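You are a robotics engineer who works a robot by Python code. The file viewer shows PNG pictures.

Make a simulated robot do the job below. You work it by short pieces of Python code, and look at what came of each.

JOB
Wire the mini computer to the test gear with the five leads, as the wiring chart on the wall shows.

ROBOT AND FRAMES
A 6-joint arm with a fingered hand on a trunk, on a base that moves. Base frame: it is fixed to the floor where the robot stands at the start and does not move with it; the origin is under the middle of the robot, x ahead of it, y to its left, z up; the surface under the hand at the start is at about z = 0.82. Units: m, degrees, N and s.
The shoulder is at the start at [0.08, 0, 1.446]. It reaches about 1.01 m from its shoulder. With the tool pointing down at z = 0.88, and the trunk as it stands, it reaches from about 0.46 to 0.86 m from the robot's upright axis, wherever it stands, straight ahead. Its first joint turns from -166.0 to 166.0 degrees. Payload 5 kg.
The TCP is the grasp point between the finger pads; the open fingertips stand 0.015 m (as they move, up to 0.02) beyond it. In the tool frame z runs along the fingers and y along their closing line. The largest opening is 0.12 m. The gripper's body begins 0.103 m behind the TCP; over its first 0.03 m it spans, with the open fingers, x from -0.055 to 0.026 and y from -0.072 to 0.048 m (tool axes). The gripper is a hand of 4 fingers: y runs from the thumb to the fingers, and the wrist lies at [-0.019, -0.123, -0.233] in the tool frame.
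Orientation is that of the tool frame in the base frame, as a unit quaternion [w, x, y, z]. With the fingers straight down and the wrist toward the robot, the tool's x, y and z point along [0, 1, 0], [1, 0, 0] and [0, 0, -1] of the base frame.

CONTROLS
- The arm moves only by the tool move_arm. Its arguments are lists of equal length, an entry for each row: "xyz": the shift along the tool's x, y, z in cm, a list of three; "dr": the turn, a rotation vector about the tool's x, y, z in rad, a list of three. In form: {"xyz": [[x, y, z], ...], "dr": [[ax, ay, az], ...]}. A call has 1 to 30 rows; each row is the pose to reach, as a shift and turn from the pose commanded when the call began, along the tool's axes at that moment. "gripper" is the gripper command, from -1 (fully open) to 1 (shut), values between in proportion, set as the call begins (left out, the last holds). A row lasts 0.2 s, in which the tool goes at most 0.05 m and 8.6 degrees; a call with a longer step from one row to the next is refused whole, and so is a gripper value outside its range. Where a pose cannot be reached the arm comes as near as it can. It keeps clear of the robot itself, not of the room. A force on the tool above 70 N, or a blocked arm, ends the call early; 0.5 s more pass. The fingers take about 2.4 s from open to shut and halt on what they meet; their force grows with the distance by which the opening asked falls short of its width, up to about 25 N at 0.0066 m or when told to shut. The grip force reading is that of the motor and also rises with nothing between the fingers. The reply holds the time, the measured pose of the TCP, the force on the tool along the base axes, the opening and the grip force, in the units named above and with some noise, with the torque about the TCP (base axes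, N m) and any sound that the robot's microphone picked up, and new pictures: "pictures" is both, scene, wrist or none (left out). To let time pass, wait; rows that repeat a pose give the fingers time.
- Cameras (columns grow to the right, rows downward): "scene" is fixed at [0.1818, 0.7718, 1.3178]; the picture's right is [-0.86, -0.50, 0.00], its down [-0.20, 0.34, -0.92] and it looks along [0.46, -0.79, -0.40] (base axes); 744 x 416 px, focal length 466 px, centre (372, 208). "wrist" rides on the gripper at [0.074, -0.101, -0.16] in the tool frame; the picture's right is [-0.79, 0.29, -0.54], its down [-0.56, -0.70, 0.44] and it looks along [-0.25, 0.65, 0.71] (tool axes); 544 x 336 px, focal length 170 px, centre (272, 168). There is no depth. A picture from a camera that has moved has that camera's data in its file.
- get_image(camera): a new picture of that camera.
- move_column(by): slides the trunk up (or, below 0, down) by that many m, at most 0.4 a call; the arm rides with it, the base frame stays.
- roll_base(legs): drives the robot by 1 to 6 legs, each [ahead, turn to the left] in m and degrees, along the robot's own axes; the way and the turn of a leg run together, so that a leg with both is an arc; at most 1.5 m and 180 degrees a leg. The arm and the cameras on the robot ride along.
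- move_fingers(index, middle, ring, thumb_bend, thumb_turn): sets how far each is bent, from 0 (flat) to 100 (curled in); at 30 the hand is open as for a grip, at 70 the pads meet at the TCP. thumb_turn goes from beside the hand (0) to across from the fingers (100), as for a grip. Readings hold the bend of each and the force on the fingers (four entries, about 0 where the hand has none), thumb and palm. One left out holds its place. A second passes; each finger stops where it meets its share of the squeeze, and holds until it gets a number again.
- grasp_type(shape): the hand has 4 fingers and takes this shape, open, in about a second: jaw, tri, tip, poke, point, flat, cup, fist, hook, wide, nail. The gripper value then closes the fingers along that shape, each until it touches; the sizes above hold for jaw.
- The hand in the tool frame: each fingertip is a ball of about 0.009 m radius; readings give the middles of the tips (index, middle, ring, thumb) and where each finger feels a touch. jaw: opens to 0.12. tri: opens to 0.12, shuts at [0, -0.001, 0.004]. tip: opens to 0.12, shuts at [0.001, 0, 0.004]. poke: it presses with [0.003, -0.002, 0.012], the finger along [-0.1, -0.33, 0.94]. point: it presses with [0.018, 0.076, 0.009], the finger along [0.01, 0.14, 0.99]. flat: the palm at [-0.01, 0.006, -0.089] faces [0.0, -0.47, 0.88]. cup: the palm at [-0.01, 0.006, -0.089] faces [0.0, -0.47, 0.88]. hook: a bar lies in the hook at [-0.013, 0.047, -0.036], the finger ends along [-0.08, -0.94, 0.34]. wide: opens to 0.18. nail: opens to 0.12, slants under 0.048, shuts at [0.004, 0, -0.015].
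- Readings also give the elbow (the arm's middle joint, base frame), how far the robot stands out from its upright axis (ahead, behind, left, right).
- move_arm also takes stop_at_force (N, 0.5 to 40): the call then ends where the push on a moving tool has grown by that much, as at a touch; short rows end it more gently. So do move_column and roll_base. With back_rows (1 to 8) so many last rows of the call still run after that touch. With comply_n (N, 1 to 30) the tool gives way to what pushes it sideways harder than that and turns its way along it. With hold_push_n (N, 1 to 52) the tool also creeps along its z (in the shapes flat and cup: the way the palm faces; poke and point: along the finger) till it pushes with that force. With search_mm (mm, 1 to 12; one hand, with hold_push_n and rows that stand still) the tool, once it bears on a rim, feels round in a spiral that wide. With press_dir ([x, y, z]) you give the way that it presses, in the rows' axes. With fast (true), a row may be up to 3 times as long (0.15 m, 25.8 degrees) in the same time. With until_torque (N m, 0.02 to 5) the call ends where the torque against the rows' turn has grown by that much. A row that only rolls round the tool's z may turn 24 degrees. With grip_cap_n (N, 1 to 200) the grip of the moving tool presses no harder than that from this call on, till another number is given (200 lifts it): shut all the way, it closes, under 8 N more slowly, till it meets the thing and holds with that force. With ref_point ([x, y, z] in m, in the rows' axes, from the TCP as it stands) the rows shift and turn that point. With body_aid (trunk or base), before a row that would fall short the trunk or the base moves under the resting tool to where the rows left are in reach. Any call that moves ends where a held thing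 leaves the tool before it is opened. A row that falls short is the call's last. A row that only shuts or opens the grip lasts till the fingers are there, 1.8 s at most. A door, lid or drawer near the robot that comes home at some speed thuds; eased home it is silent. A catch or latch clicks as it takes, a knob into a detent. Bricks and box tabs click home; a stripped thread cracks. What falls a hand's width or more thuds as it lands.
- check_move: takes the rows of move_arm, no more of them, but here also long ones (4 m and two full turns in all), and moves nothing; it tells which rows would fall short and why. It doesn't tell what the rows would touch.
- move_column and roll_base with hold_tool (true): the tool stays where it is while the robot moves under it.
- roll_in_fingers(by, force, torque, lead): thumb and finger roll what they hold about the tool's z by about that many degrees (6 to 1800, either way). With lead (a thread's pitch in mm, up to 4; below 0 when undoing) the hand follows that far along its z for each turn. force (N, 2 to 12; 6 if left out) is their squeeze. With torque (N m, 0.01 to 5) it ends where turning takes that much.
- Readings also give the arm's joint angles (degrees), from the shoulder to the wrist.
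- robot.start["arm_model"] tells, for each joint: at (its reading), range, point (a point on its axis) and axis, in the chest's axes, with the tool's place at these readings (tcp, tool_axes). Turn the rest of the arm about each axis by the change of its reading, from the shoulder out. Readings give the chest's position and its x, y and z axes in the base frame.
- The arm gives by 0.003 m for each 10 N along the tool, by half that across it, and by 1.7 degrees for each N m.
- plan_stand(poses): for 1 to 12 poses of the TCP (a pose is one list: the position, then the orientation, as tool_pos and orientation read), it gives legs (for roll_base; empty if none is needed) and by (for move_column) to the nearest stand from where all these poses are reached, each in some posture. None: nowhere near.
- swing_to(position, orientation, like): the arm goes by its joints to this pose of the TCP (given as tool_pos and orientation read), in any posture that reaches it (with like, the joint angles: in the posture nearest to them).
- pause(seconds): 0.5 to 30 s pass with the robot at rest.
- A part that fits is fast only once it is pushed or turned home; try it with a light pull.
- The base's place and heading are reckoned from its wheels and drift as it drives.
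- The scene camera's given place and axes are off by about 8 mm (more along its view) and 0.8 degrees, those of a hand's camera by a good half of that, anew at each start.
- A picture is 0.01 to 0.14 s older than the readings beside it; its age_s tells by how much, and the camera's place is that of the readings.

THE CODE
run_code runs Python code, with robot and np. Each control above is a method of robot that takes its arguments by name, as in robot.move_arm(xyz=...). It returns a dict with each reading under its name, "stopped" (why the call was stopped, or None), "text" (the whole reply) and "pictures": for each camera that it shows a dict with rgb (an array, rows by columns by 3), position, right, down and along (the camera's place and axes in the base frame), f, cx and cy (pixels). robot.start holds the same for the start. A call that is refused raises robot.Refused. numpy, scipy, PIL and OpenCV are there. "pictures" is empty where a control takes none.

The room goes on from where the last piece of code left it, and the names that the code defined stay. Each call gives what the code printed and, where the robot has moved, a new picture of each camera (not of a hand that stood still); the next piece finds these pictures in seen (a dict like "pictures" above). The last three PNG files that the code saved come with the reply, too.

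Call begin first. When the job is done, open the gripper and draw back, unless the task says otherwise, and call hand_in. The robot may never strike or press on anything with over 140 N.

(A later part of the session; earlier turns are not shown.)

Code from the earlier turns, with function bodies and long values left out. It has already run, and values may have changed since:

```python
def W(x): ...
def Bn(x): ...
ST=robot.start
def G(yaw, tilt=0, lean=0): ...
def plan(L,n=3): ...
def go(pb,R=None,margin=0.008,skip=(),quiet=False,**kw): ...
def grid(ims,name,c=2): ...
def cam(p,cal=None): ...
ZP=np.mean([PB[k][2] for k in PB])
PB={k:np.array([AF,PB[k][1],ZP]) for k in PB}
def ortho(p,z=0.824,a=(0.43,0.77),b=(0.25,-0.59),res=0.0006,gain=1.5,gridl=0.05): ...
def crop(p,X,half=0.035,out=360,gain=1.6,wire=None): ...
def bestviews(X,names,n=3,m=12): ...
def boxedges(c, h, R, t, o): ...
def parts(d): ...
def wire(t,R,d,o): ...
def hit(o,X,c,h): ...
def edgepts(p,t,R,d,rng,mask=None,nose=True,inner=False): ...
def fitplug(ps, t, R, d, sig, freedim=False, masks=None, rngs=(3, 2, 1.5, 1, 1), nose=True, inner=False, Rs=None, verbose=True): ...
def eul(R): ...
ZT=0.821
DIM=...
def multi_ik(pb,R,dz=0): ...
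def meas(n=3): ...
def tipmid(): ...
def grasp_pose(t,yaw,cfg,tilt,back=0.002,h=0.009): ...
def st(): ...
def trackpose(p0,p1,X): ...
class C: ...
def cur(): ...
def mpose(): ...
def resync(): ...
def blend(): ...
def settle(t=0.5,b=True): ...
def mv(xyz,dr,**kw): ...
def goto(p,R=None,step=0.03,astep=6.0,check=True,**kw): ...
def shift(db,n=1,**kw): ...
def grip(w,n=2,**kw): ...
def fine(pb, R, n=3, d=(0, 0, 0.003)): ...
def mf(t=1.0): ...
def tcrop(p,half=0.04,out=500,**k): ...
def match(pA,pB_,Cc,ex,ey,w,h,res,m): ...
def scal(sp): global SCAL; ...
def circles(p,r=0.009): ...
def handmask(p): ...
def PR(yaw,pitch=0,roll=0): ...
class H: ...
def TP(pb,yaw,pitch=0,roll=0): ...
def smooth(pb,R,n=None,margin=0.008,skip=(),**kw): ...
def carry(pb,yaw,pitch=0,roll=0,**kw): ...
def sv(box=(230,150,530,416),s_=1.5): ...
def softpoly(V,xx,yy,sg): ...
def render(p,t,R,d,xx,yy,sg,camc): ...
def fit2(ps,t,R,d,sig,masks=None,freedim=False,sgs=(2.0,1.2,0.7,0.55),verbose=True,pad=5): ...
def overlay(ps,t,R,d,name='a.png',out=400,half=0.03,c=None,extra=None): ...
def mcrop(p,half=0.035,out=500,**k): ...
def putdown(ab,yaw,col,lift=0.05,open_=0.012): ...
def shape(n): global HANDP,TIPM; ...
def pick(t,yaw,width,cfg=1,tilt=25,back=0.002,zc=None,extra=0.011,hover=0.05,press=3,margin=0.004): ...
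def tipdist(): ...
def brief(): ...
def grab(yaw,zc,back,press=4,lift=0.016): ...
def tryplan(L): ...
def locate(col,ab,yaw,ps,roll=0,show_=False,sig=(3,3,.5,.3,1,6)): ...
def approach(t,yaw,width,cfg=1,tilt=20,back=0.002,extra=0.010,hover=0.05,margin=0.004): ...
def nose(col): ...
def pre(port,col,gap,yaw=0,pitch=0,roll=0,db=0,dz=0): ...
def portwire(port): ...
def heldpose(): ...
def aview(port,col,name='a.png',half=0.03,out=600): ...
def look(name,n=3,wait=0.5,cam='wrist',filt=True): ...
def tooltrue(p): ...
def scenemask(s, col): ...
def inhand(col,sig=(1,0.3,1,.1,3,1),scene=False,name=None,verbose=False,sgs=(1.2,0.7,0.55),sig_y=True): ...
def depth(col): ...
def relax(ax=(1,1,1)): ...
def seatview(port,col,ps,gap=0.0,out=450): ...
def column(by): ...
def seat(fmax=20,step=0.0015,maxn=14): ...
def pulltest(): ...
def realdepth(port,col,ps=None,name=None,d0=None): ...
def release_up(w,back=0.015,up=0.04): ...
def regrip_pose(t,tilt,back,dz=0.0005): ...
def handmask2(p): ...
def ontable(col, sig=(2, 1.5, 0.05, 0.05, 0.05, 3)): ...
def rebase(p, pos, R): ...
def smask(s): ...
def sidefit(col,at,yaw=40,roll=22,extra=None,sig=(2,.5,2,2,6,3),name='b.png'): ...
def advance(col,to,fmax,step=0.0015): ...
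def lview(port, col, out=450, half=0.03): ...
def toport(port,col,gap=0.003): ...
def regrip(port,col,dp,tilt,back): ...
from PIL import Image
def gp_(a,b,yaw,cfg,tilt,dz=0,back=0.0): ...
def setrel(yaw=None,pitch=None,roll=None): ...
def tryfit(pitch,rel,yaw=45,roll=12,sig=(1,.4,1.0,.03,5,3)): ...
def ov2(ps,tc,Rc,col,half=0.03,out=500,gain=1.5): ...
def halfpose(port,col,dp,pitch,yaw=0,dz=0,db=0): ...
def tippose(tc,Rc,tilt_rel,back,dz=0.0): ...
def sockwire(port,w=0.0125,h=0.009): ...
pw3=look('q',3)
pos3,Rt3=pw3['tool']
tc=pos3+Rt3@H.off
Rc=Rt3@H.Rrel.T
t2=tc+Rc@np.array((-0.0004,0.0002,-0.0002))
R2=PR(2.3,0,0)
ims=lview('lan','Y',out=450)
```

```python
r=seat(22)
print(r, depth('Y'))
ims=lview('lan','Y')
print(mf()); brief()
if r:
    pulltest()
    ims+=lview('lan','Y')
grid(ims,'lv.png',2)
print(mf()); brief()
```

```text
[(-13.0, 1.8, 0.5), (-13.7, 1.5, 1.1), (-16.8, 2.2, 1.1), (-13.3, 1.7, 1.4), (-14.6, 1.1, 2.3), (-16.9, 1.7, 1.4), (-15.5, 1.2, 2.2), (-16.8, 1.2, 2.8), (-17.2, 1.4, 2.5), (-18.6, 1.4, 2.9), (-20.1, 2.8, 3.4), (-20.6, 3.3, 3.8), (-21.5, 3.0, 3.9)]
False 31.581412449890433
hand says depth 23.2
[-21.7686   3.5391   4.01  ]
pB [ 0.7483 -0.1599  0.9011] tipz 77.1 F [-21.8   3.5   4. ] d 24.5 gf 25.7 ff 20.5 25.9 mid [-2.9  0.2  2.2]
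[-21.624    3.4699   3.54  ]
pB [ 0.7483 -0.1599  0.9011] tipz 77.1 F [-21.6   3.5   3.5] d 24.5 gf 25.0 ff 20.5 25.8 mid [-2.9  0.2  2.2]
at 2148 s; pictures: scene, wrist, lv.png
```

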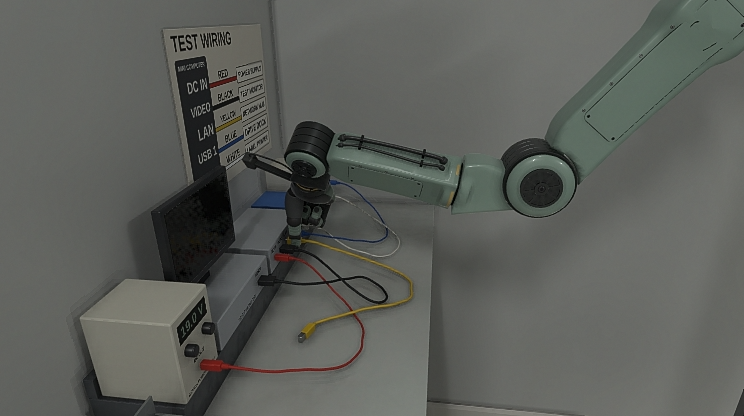

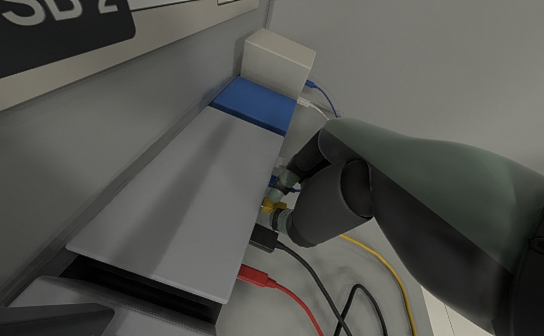

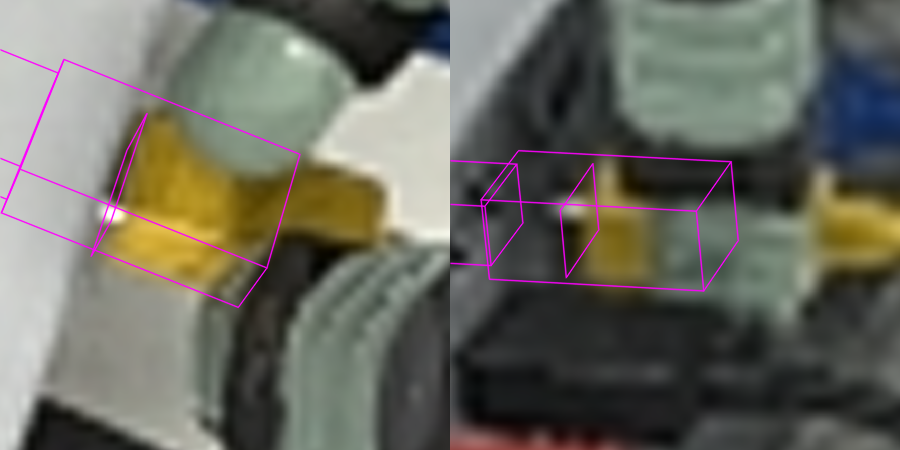

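```python
shift((-0.006,0.0005,0.0005),4); print(mf())
relax(); print(mf()); brief()
grip(0.0155,3); resync(); print(mf()); brief()
p=look('s1'); s=look('s2',5,cam='scene')
t2,R2=halfpose('lan','Y',0.0105,0,0)
grid(ov2([p,s],t2,R2,'Y',half=0.034,out=540,gain=1.7),'b.png',2)
```

```text
[-11.2334   0.3845   1.8   ]
[1.2199 2.1927 0.85  ]
pB [ 0.7377 -0.16    0.9027] tipz 78.1 F [1.2 2.2 0.8] d 24.8 gf 25.0 ff 20.6 23.0 mid [-1.4  0.1  3.4]
[-1.5323 -0.643   0.19  ]
pB [ 0.7354 -0.1627  0.9011] tipz 76.9 F [-1.5 -0.6  0.2] d 31.0 gf 4.5 ff 0.3 2.8 mid [ 0.6 -1.   3.6]
at 2161 s; pictures: scene, wrist, b.png
```

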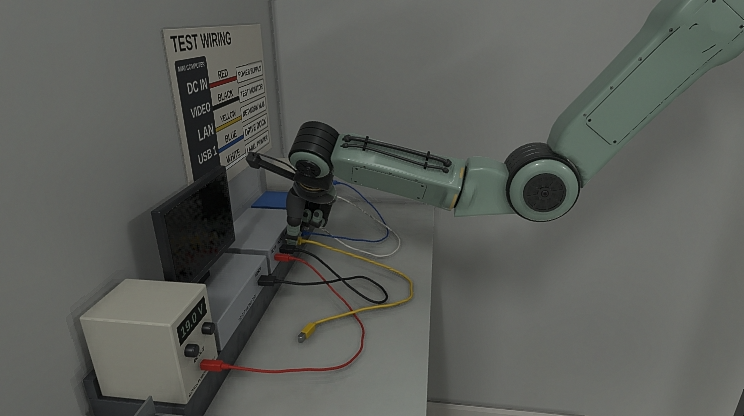

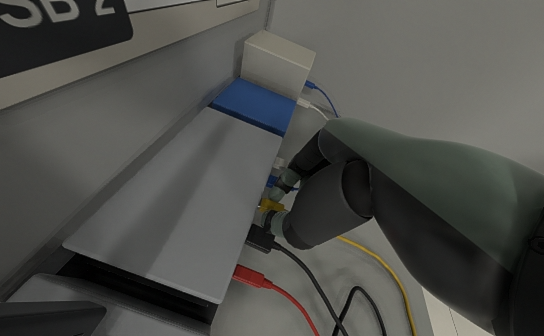

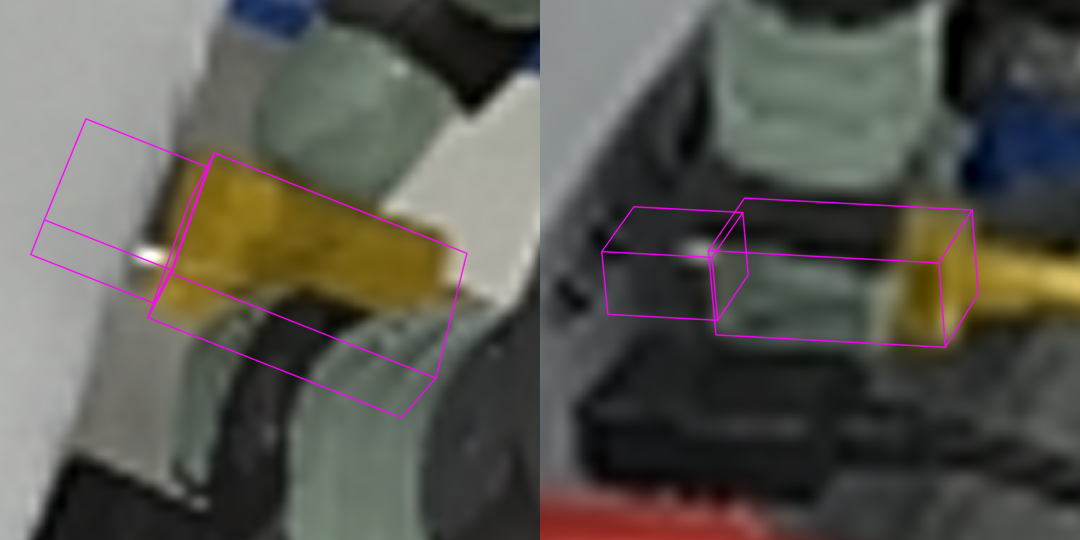

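```python
shift((0,0,0.007),3); print(mf())
shift((-0.002,0,0.009),3); print(mf())
Rp=G(0,22,0)
tm=np.array([0.0008,-0.0005,0.0038])
des=np.array([0.7125,PB['lan'][1]-0.0003,ZP])
q=Bn(W(des)-Rp@tm)
go(q+np.array([0,0,0.017]),Rp,quiet=True,margin=0.003); settle()
fine(q,Rp,3,d=(0,0,0.005))
print(mf()); brief()
p=look('s1'); s=look('s2',5,cam='scene')
t2,R2=halfpose('lan','Y',0.0117,0,0)
grid(ov2([p,s],t2,R2,'Y',half=0.04,out=540,gain=1.7),'b.png',2)
```

```text
[ 0.2008  0.0699 -0.01  ]
>> stopped in row 2: the held thing left the tool; the commanded pose is now the measured one
[-0.054  -0.0537  0.2   ]
[ 0.2318 -0.0936 -0.31  ]
pB [ 0.7103 -0.1615  0.8989] tipz 74.2 F [ 0.2 -0.1 -0.3] d 34.7 gf 0.0 ff 0.0 0.0 mid [ 0.6 -0.6  4.2]
at 2172 s; pictures: scene, wrist, b.png
```

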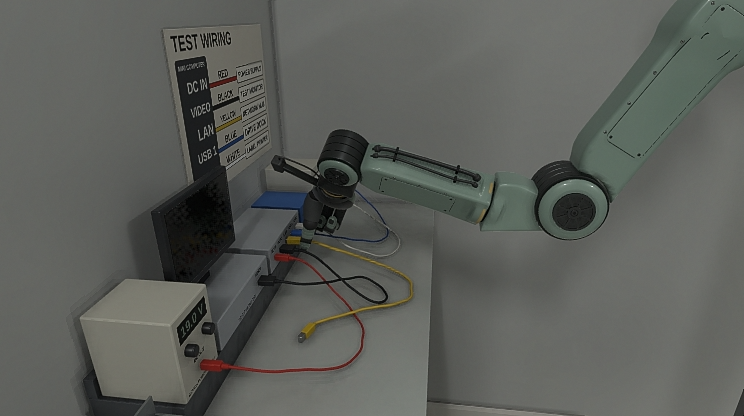

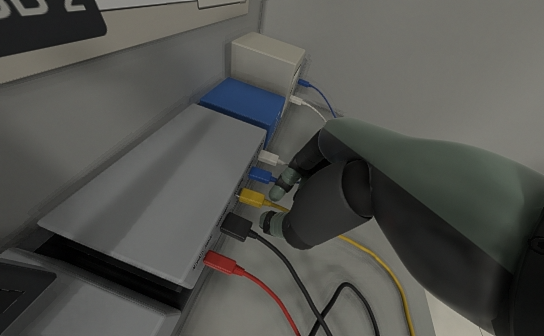

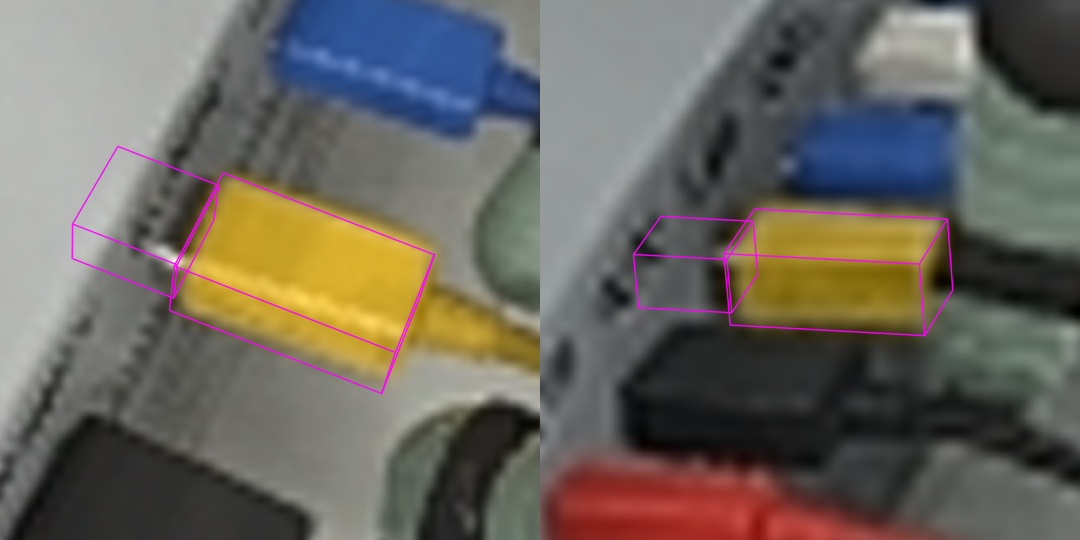

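```python
grip(0.006,5,grip_cap_n=10); print(mf()); brief()
def pushhome(fmax=22,maxn=20,step=0.0012):
    log=[];snd=False
    dy=0;dz=0
    for i in range(maxn):
        shift((step,dy,dz),1); t1=ST['text']; f=mf(); t2_=ST['text']
        log.append(np.round(f,1).tolist())
        hs=[l for l in (t1+'\n'+t2_).split('\n') if 'heard' in l]
        if hs: log.append(hs); snd=True; break
        if f[0]<-fmax: break
        dy=float(np.clip(f[1]*0.00025,-0.0006,0.0006)) if abs(f[1])>0.8 else 0
        dz=float(np.clip(f[2]*0.0002,-0.0005,0.0005)) if abs(f[2])>1.0 else 0
    print(log); return snd
r=pushhome(20,20)
brief()
p=look('s1'); s=look('s2',5,cam='scene')
t2,R2=halfpose('lan','Y',0.0135,0,0)
grid(ov2([p,s],t2,R2,'Y',half=0.04,out=540,gain=1.7),'b.png',2)
```

```text
[-0.2293 -0.2741  0.64  ]
pB [ 0.7104 -0.1614  0.8992] tipz 74.6 F [-0.2 -0.3  0.6] d 22.5 gf 0.5 ff 0.8 0.4 mid [ 0.8 -1.2  4.2]
[[-2.0, -0.3, 0.8], [-1.0, 0.0, 0.1], [-1.8, -0.1, 0.2], [-2.4, -0.1, -0.0], [-6.1, -1.1, 0.1], [-6.5, -1.1, 0.4], [-5.7, -1.2, 0.3], [-4.9, -0.3, 0.5], [-6.1, -0.4, 0.9], [-6.1, -0.4, 0.5], [-6.9, -0.6, 1.0], [-7.2, -0.1, 1.0], [-5.1, 0.3, -0.1], [-3.5, -0.7, 0.2], [-3.9, -1.0, 0.3], [-4.0, -1.7, 0.3], [-4.1, -0.7, 0.4], [-4.3, 0.1, 0.5], [-4.1, -0.5, 0.6], [-4.5, -0.9, 0.6]]
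pB [ 0.7344 -0.1629  0.8992] tipz 73.6 F [-4.5 -0.9  0.6] d 29.6 gf 0.4 ff 2.9 5.8 mid [ 0.  -1.8  5. ]
at 2207 s; pictures: scene, wrist, b.png
```

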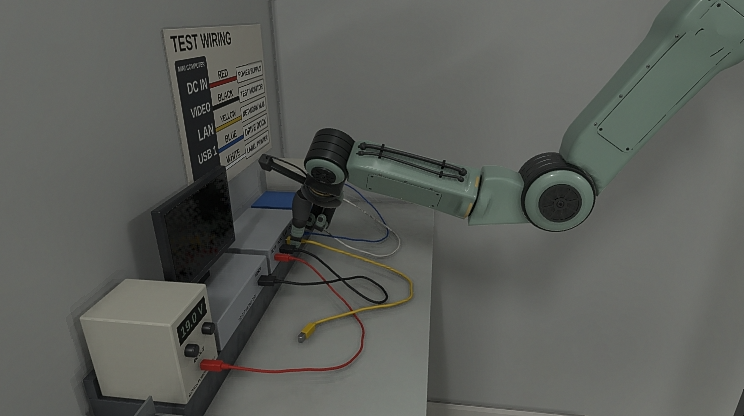

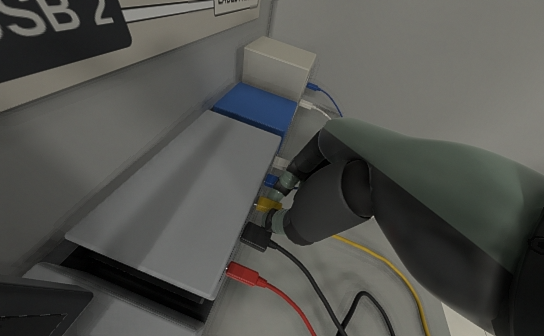

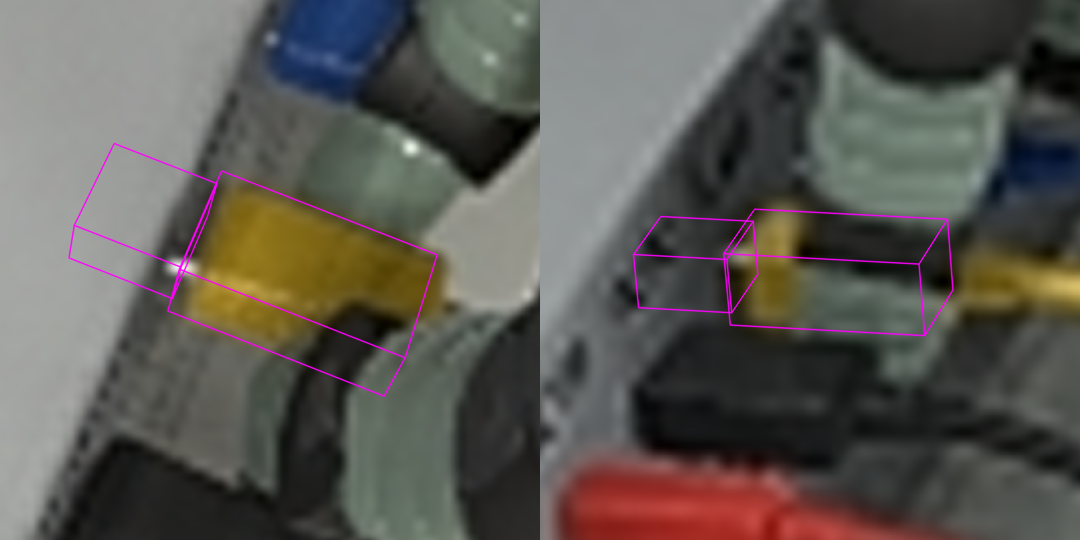

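```python
shift((-0.0035,0,0),2); print(mf())
grip(0,4,grip_cap_n=200); print(mf()); brief()
print(ST['touch'])
r=pushhome(19,13)
brief()
p=look('s1'); s=look('s2',5,cam='scene')
t2,R2=halfpose('lan','Y',0.0135,0,0)
grid(ov2([p,s],t2,R2,'Y',half=0.04,out=540,gain=1.7),'b.png',2)
```

```text
[ 1.1644  0.0259 -0.15  ]
[ 1.8985 -0.3461 -1.33  ]
pB [ 0.7294 -0.1627  0.8993] tipz 73.7 F [ 1.9 -0.3 -1.3] d 27.7 gf 25.3 ff 25.1 24.5 mid [ 0.8 -1.2  5.2]
[[0.003, 0.006, 0.0062], None, None, [-0.0013, -0.007, 0.004]]
[[0.5, 0.1, 0.3], [-2.3, -0.3, -1.9], [-4.7, -0.1, -2.0], [-5.8, -0.0, -0.1], [-7.2, -0.2, 0.1], [-8.2, 0.1, 0.3], [-10.2, 0.2, 0.7], [-12.8, -0.0, 0.8], [-13.8, -0.4, 1.2], [-15.7, 1.4, 1.4], [-17.5, 1.5, 1.8], [-18.6, 0.1, 1.6], [-19.5, -0.1, 0.8]]
pB [ 0.745  -0.162   0.8997] tipz 73.3 F [-19.5  -0.1   0.8] d 28.1 gf 24.8 ff 25.3 26.4 mid [-2.7 -1.2  4.8]
resync [-0.0068 -0.002   0.0002]
at 2232 s; pictures: scene, wrist, b.png
```

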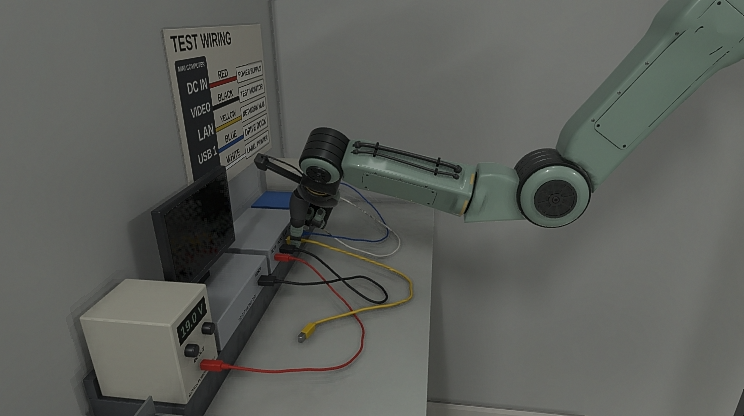

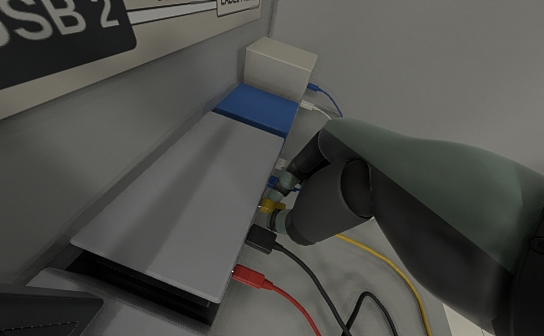

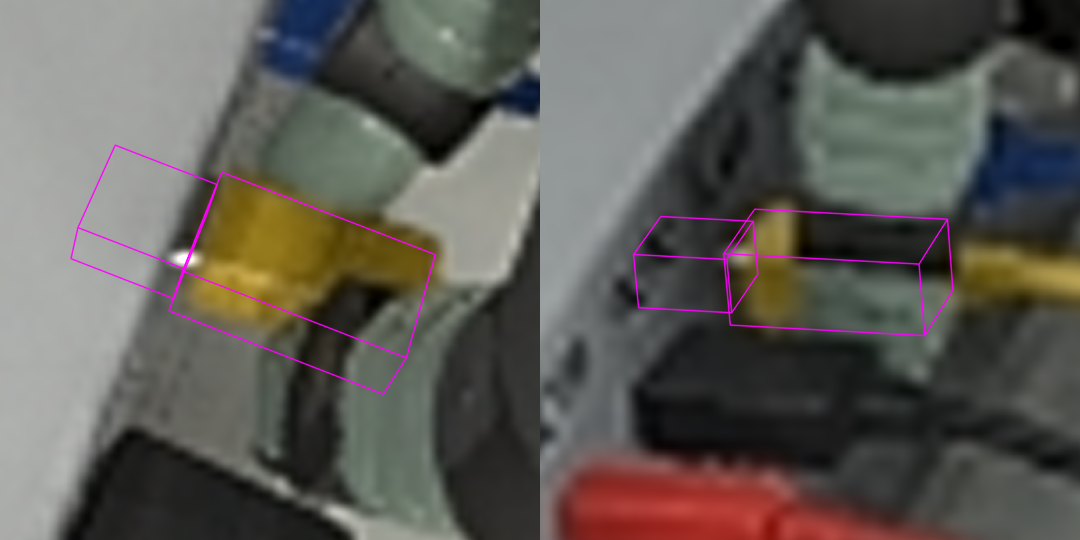

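```python
print(mf())
for i in range(16):
    shift((-0.0012,0,0),1); f=mf(); print(np.round(f,1).tolist(), 'heard' in ST['text'], end=' ')
    if f[0]>4.0 or (i>3 and False): break
    if f[0]>-0.5:
        k=globals().get('_k',0)+1; _k=k
        if k>=5: break
_k=0
brief()
p=look('s1'); s=look('s2',5,cam='scene')
grid(ov2([p,s],t2,R2,'Y',half=0.04,out=540,gain=1.7),'b.png',2)
```

```text
[-19.4225  -0.1584   0.85  ]
[-17.7, -0.3, -0.1] False [-15.7, -0.3, 0.6] False [-11.8, -1.6, -0.2] False [-11.7, -1.8, -0.5] False [-7.5, -1.9, 0.1] False [-6.3, -2.5, -1.1] False [-4.6, -2.1, 0.2] False [-2.4, -1.7, -0.1] False [2.3, -1.0, 1.6] False [5.3, -1.7, 0.4] False pB [ 0.7263 -0.1641  0.8996] tipz 73.9 F [ 5.3 -1.7  0.4] d 26.5 gf 25.2 ff 27.3 25.0 mid [-2.  -0.6  4.2]
resync [0.0106 0.0011 0.0001]
at 2248 s; pictures: scene, wrist, b.png
```

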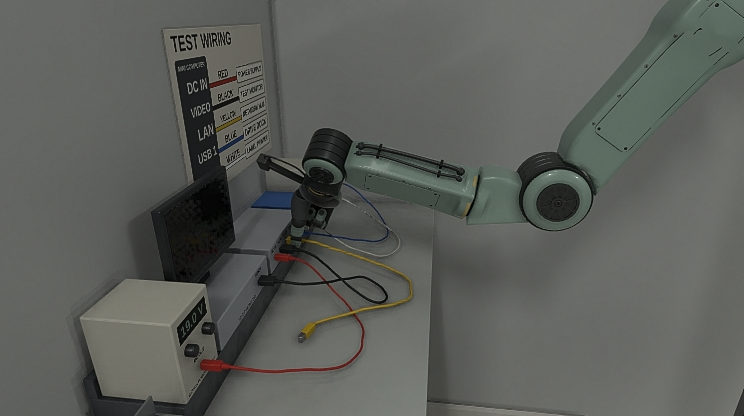

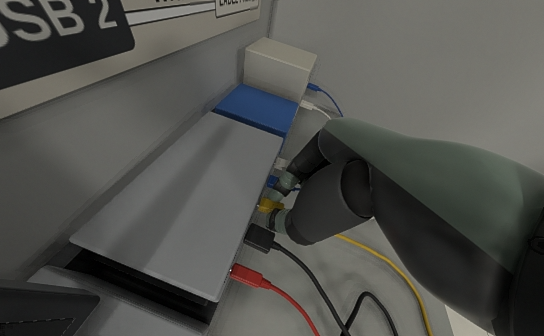

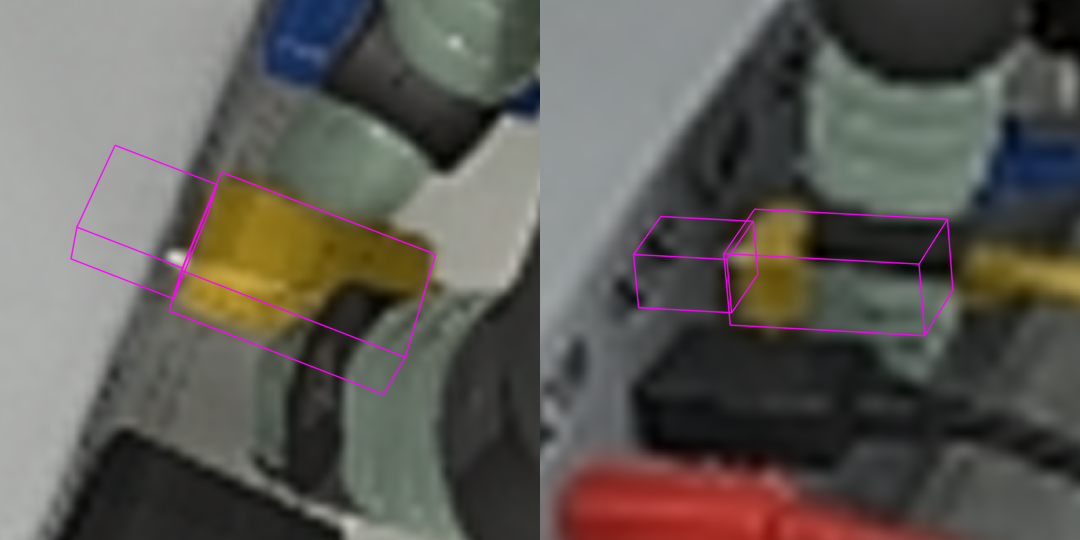

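```python
for i in range(5):
    f=mf()
    if f[0]<1.0: break
    shift((0.001,-0.0003,0),1)
print(mf())
grip(0.0155,3); resync(); print(mf())
shift((0,0,0.008),3); print(mf())
shift((-0.003,0,0.012),3); print(mf())
shift((-0.02,0,0.02),3); print(mf())
# camera in the plane of the face
Rv=G(0,22,0)
def campose(cb,Rv):
    return Bn(W(np.array(cb))-Rv@np.array([0.074,-0.101,-0.16]))
ims=[]
for cb in ((0.750,-0.10,1.12),):
    q=campose(cb,G(0,8,0)); print(q); plan([(q,G(0,8,0))],4)
go(q,G(0,8,0),quiet=True,margin=0.004)
p=look('g1',6); print(Bn(cam(p)[0]))
ims=[crop(p,W(PB[k]+np.array([-0.008,0,0])),0.022,400,gain=1.9)[0] for k in ('dc','vid','lan','u1','u2')]
grid(ims,'b.png',3)
```

```text
[-1.7147 -0.2134 -0.07  ]
[-1.2962  0.5558  1.63  ]
[0.2177 0.1386 0.3   ]
>> stopped in row 3: the held thing left the tool; the commanded pose is now the measured one
[-0.0423  0.1357 -0.15  ]
[ 0.1072 -0.1619 -0.18  ]
[ 0.699  -0.201   0.9513]
[ 0.699 -0.201  0.951] [-17.  31.   0.  80. -37. -98.  78.] err 0.0 [(0.049, 'tips', 'low'), (0.052, 'cam', 'monitor'), (0.055, 'thumb', 'low'), (0.057, 'index', 'low')]
[ 0.7496 -0.1044  1.1184]
at 2265 s; pictures: scene, wrist, b.png
```

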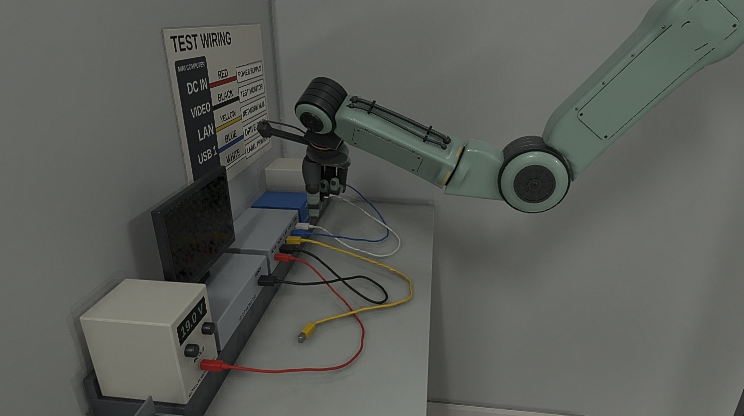

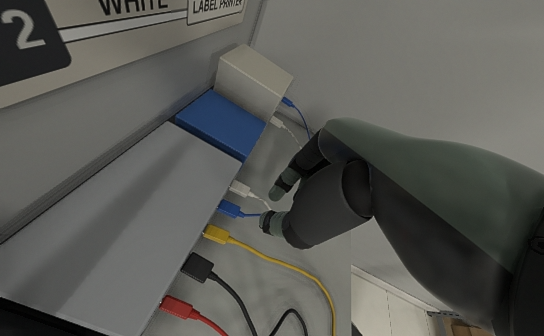

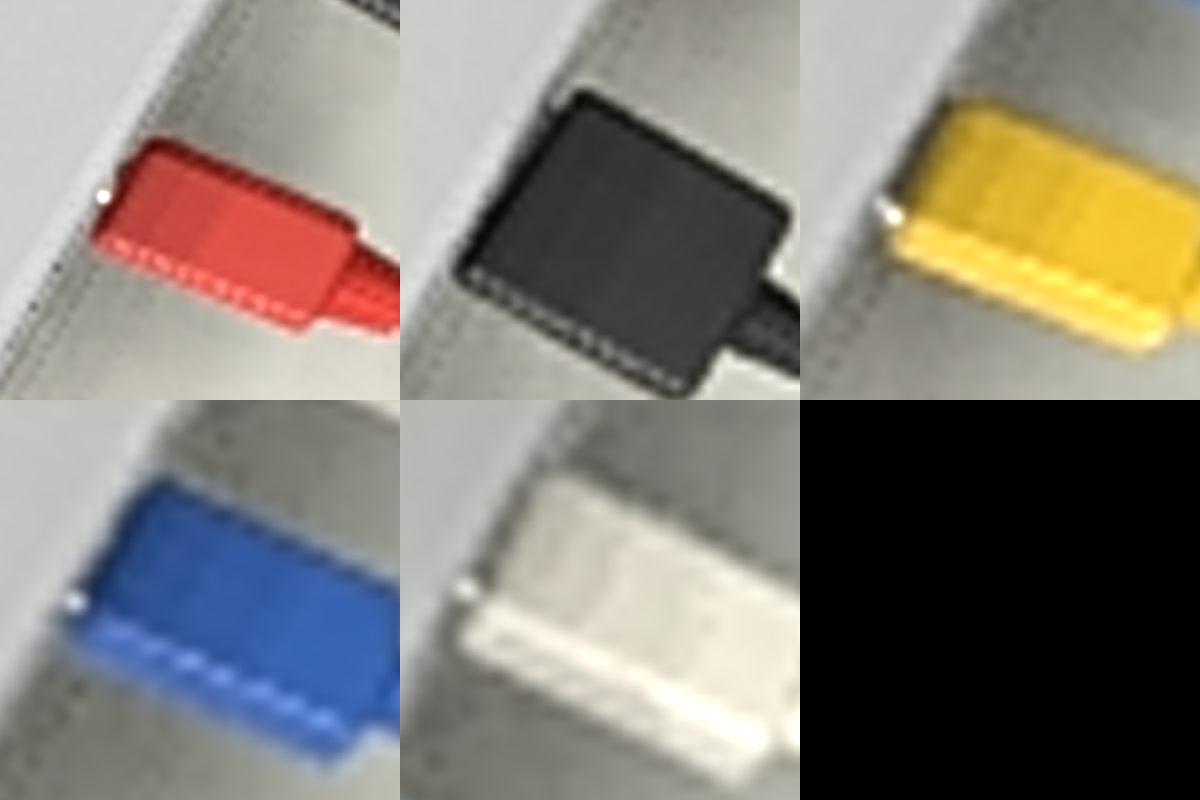

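```python
def gapfit(port,col,ps):
    t0,R0=halfpose(port,col,DIM[col][3]/1000,0,0)
    t1,R1,d=fit2(ps,t0,R0,DIM[col],(2,1.5,.1,.03,.1,1.5),[handmask2(x) for x in ps],sgs=(1.2,1,0.7,0.55),verbose=False)
    print(port,col,'dx',(R0.T@(t1-t0)*1000).round(2),eul(R1).round(1))
    return ov2(ps,t1,R1,col,half=0.026,out=400,gain=1.7)
ims=[]
for port,col in (('dc','R'),('vid','K'),('lan','Y'),('u1','B'),('u2','W')):
    ims+=gapfit(port,col,[p])
grid(ims,'b.png',3)
```

```text
dc R dx [1.11 1.64 0.03] [-0.6  0.  -0. ]
vid K dx [1.79 2.39 0.13] [-4.4  0.  -0. ]
lan Y dx [-0.61  0.01 -0.01] [ 2.7 -0.  -0. ]
u1 B dx [ 1.36 -0.02  0.03] [2.3 0.  0. ]
u2 W dx [ 0.22  0.23 -0.02] [ 0.6 -0.   0. ]
at 2265 s; pictures: b.png
```

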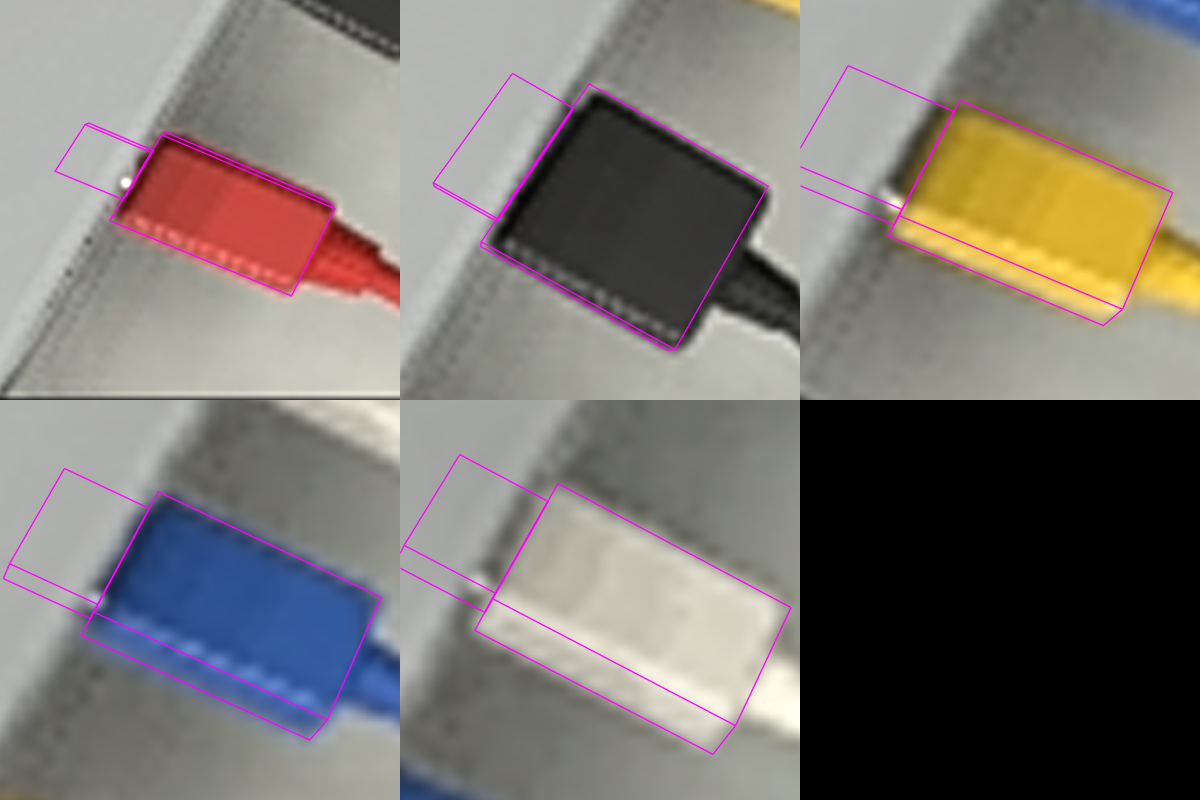

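```python
go((0.64,-0.10,1.0),G(0,18,0),quiet=True)
shape('nail'); grip(0.023,3)
go((0.60,0.0,0.95),G(20,18,0),quiet=True)
p=look('p1')
o1=ortho(p,ZT+0.005,(0.46,0.76),(0.22,-0.12),0.0005)
go((0.60,0.04,0.92),G(55,15,0),quiet=True)
p2=look('p2')
o2=ortho(p2,ZT+0.005,(0.46,0.76),(0.22,-0.12),0.0005)
Image.fromarray(np.hstack([o1,o2])).save('o.png')
```

```text
at 2274 s; pictures: scene, wrist, o.png
```

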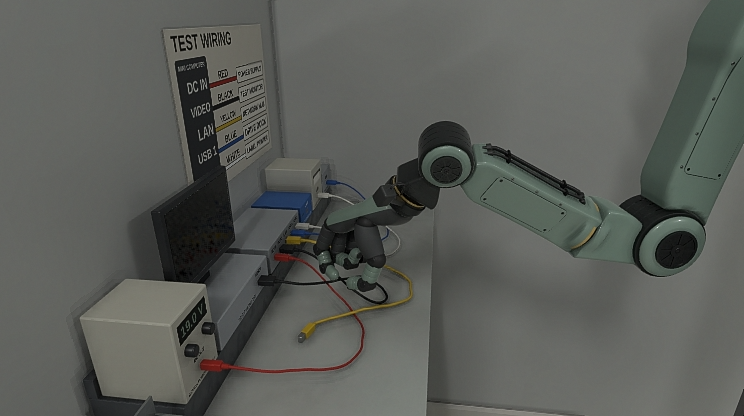

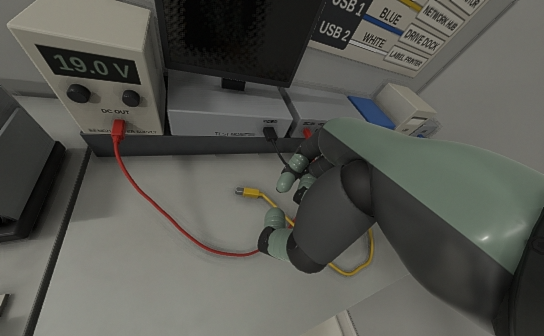

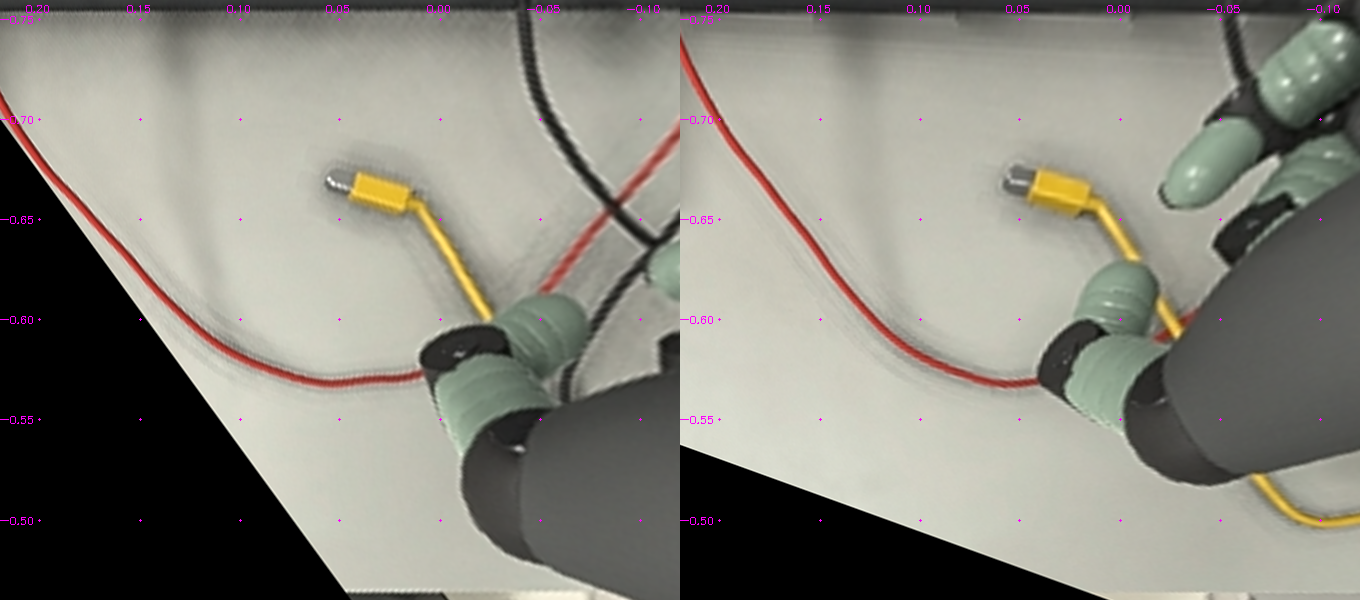

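```python
go((0.635,0.0,0.89),G(75,12,0),quiet=True)
p3=look('p3'); s=look('ts',6,cam='scene')
ims=[];res_=[]
for rl,z in ((0,0.8265),(45,0.8295),(90,0.828),(-45,0.8295)):
    t0=W(np.array([0.663,0.030,z])); R0=PR(76,0,rl)
    t2,R2,d=fit2([p,p2,p3],t0,R0,DIM['Y'],(2,2,1.5,10,4,5),[handmask2(x) for x in (p,p2,p3)],sgs=(1.5,1,0.7,0.55))
    print(rl,Bn(t2),eul(R2)); res_.append((t2,R2))
    ims+=ov2([p,p2,p3,s],t2,R2,'Y',half=0.028,out=330,gain=1.6)
grid(ims,'a.png',4)
```

```text
fit rms 0.42 dx [ 0.9 -0.2 -1.9 -8.2  2.9 -3.9] sd [0.07 0.14 0.28 0.59 0.78 0.33]
0 [0.6634 0.0308 0.8246] [71.9279  2.6142 -8.2513]
fit rms 0.47 dx [ 0.9 -2.1 -1.2 12.3 -1.5 -4.9] sd [0.07 0.31 0.14 0.4  0.23 0.53]
45 [0.6638 0.0307 0.8271] [71.7764  2.8776 57.1719]
fit rms 0.41 dx [ 1.3 -2.6 -0.  -6.8 -2.6 -0.4] sd [0.07 0.28 0.13 0.38 0.28 0.63]
90 [0.6633 0.0312 0.8254] [73.3408  0.2513 83.1488]
fit rms 0.45 dx [ 0.8  2.7 -5.9 10.4  2.7 -1.8] sd [0.1  0.13 0.31 0.71 1.01 0.32]
-45 [0.6654 0.0303 0.8234] [ 72.8808   0.9262 -34.6719]
at 2276 s; pictures: scene, wrist, a.png
```

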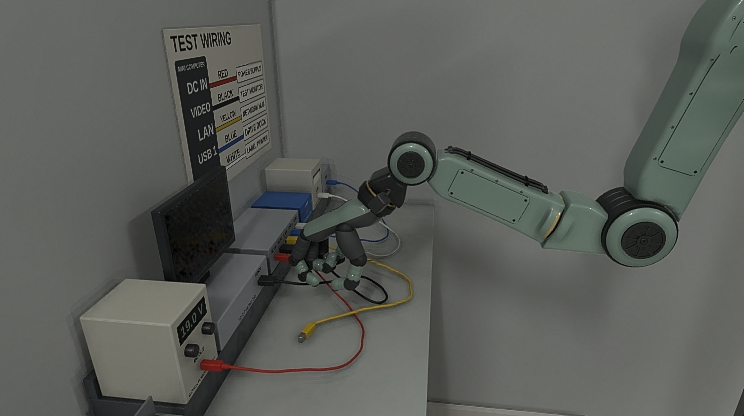

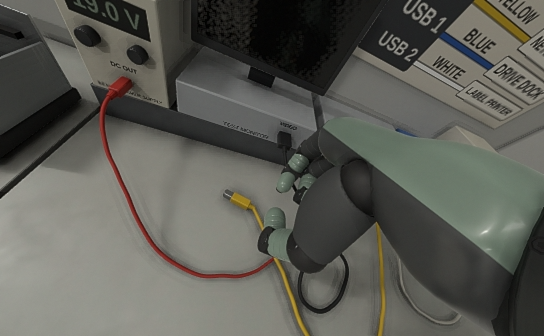

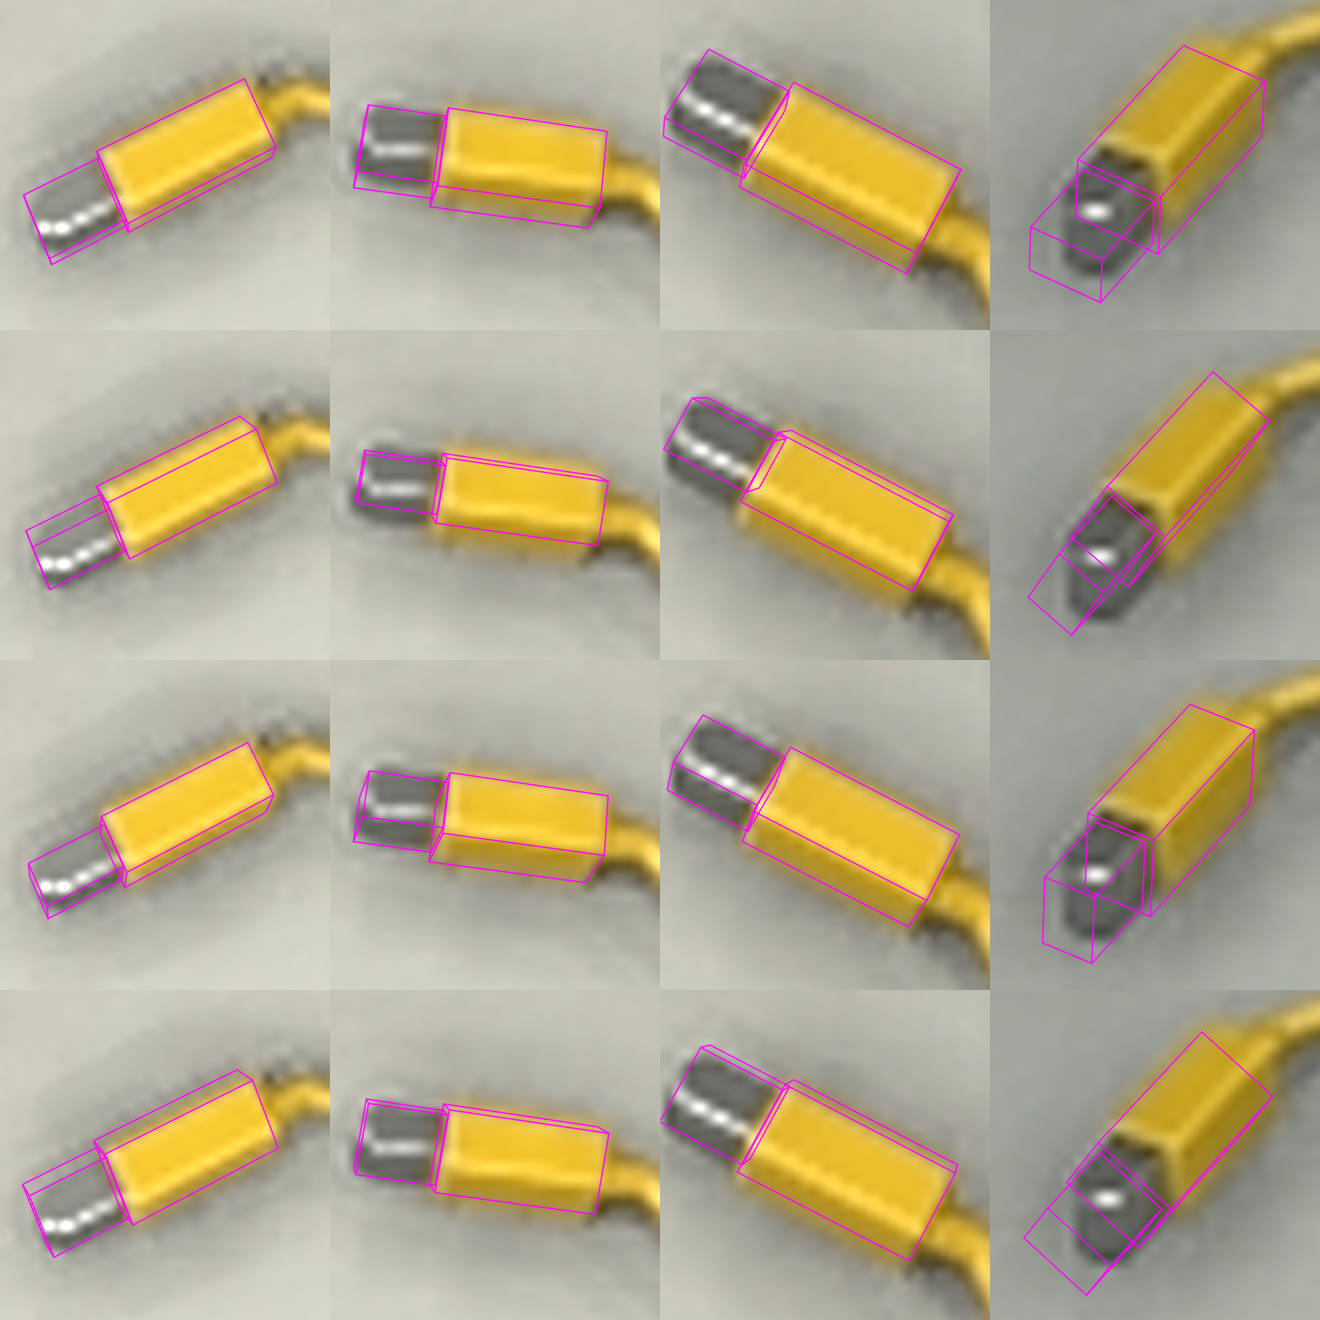

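```python
tY,RY=res_[2]; cY=Bn(tY); yY=73.3
go((0.63,0.03,0.94),G(20,12,0),quiet=True)
shape('tip'); grip(0,4,grip_cap_n=4)
Rr=G(yY-90,12,0)
tm=np.array([0.0008,-0.0005,0.0038])
left=np.array([-np.sin(np.radians(yY)),np.cos(np.radians(yY)),0])
des=np.array([cY[0],cY[1],ZT+0.0137+0.009])-left*0.001
pb_=Bn(W(des)-Rr@tm)
plan([(pb_,Rr)],6)
go(pb_+np.array([0,0,0.04]),Rr,quiet=True)
go(pb_+np.array([0,0,0.012]),Rr,quiet=True,margin=0.004); settle()
fine(pb_+np.array([0,0,0.004]),Rr,2,d=(0,0,0.004))
for i in range(12):
    shift((0,0,-0.0007),1); f=mf(); print(np.round(f,1),end=' ')
    if f[2]>1.0: break
brief()
s=look('ts',4,cam='scene'); p=look('q',2)
grid(ov2([p,s],tY,RY,'Y',half=0.04,out=500,gain=1.6),'a.png',2)
```

```text
[0.663 0.031 0.847] [ -42.   33.    0.   60.  -37. -105.  124.] err 0.0 [(0.013, 'tips', 'table'), (0.023, 'thumb', 'table'), (0.029, 'index', 'table'), (0.03, 'cam', 'psu'), (0.049, 'curled', 'table'), (0.051, 'cam', 'monitor')]
[-0. -0.  0.] [ 0.3  0.2 -0.1] [-0.3 -0.2 -0.1] [-0.1 -0.1  0.5] [-0.  -0.   0.8] [ 0.  -0.7  3.7] pB [0.6623 0.0306 0.8473] tipz 22.3 F [ 0.  -0.7  3.7] d 13.4 gf 4.3 ff 0.1 0.1 mid [ 1.6 -2.1  4.4]
at 2300 s; pictures: scene, wrist, a.png
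```

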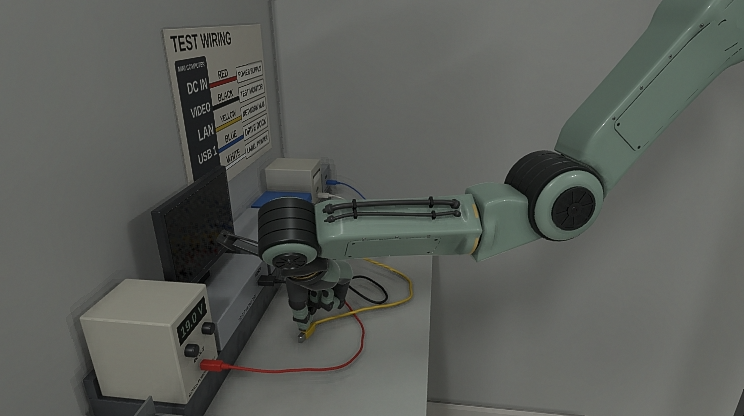

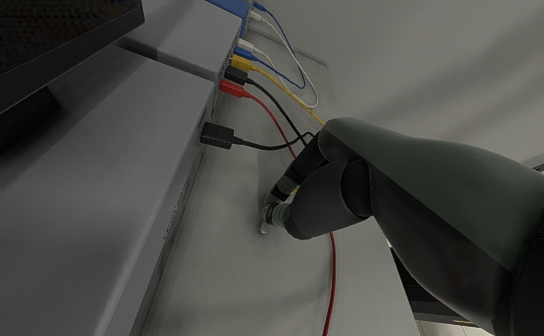

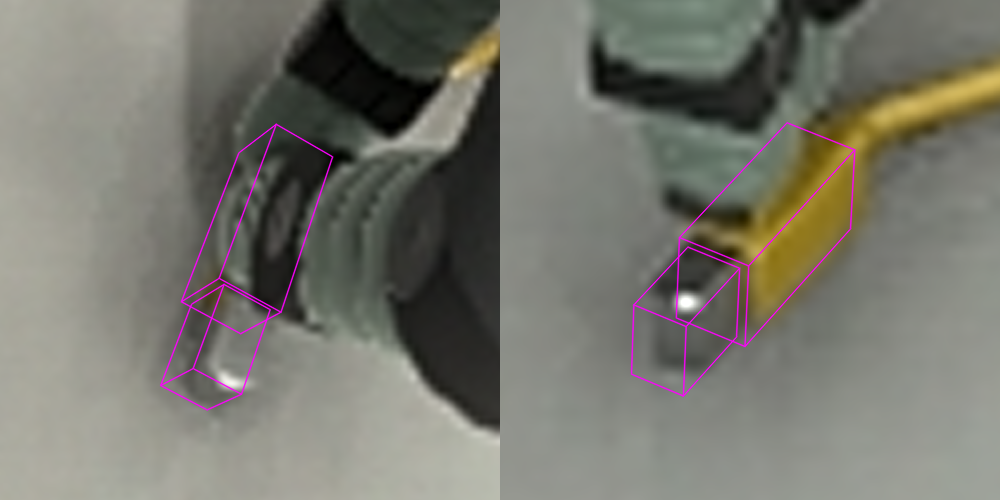

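```python
ims=[];log=[]
f=mf()
for i in range(18):
    dz=float(np.clip((f[2]-2.0)*0.00025,-0.0008,0.001))
    shift((left[0]*0.001,left[1]*0.001,dz),1); f=mf(); log.append(np.round(f,1).tolist())
    if i%3==2:
        s=look('ts',1,wait=0.5,cam='scene'); ims.append(crop(s,tY,0.035,330,gain=1.6)[0])
    if f[2]<0.4 and i>5: break
print(log); brief()
grid(ims,'a.png',3)
```

```text
[[0.3, -0.1, 2.7], [0.5, -0.3, 2.6], [0.5, 0.3, 2.9], [0.7, 0.0, 2.7], [-0.1, 0.1, 0.4], [-0.4, 0.4, 2.5], [0.1, -0.4, 2.9], [0.3, -0.1, 2.6], [0.7, 0.0, 3.0], [0.1, 0.2, 0.5], [-0.3, 0.1, 0.2]]
pB [0.6531 0.0333 0.8499] tipz 24.9 F [-0.3  0.1  0.2] d 13.4 gf 3.8 ff 0.1 0.0 mid [ 1.6 -2.1  4.4]
at 2319 s; pictures: scene, wrist, a.png
```

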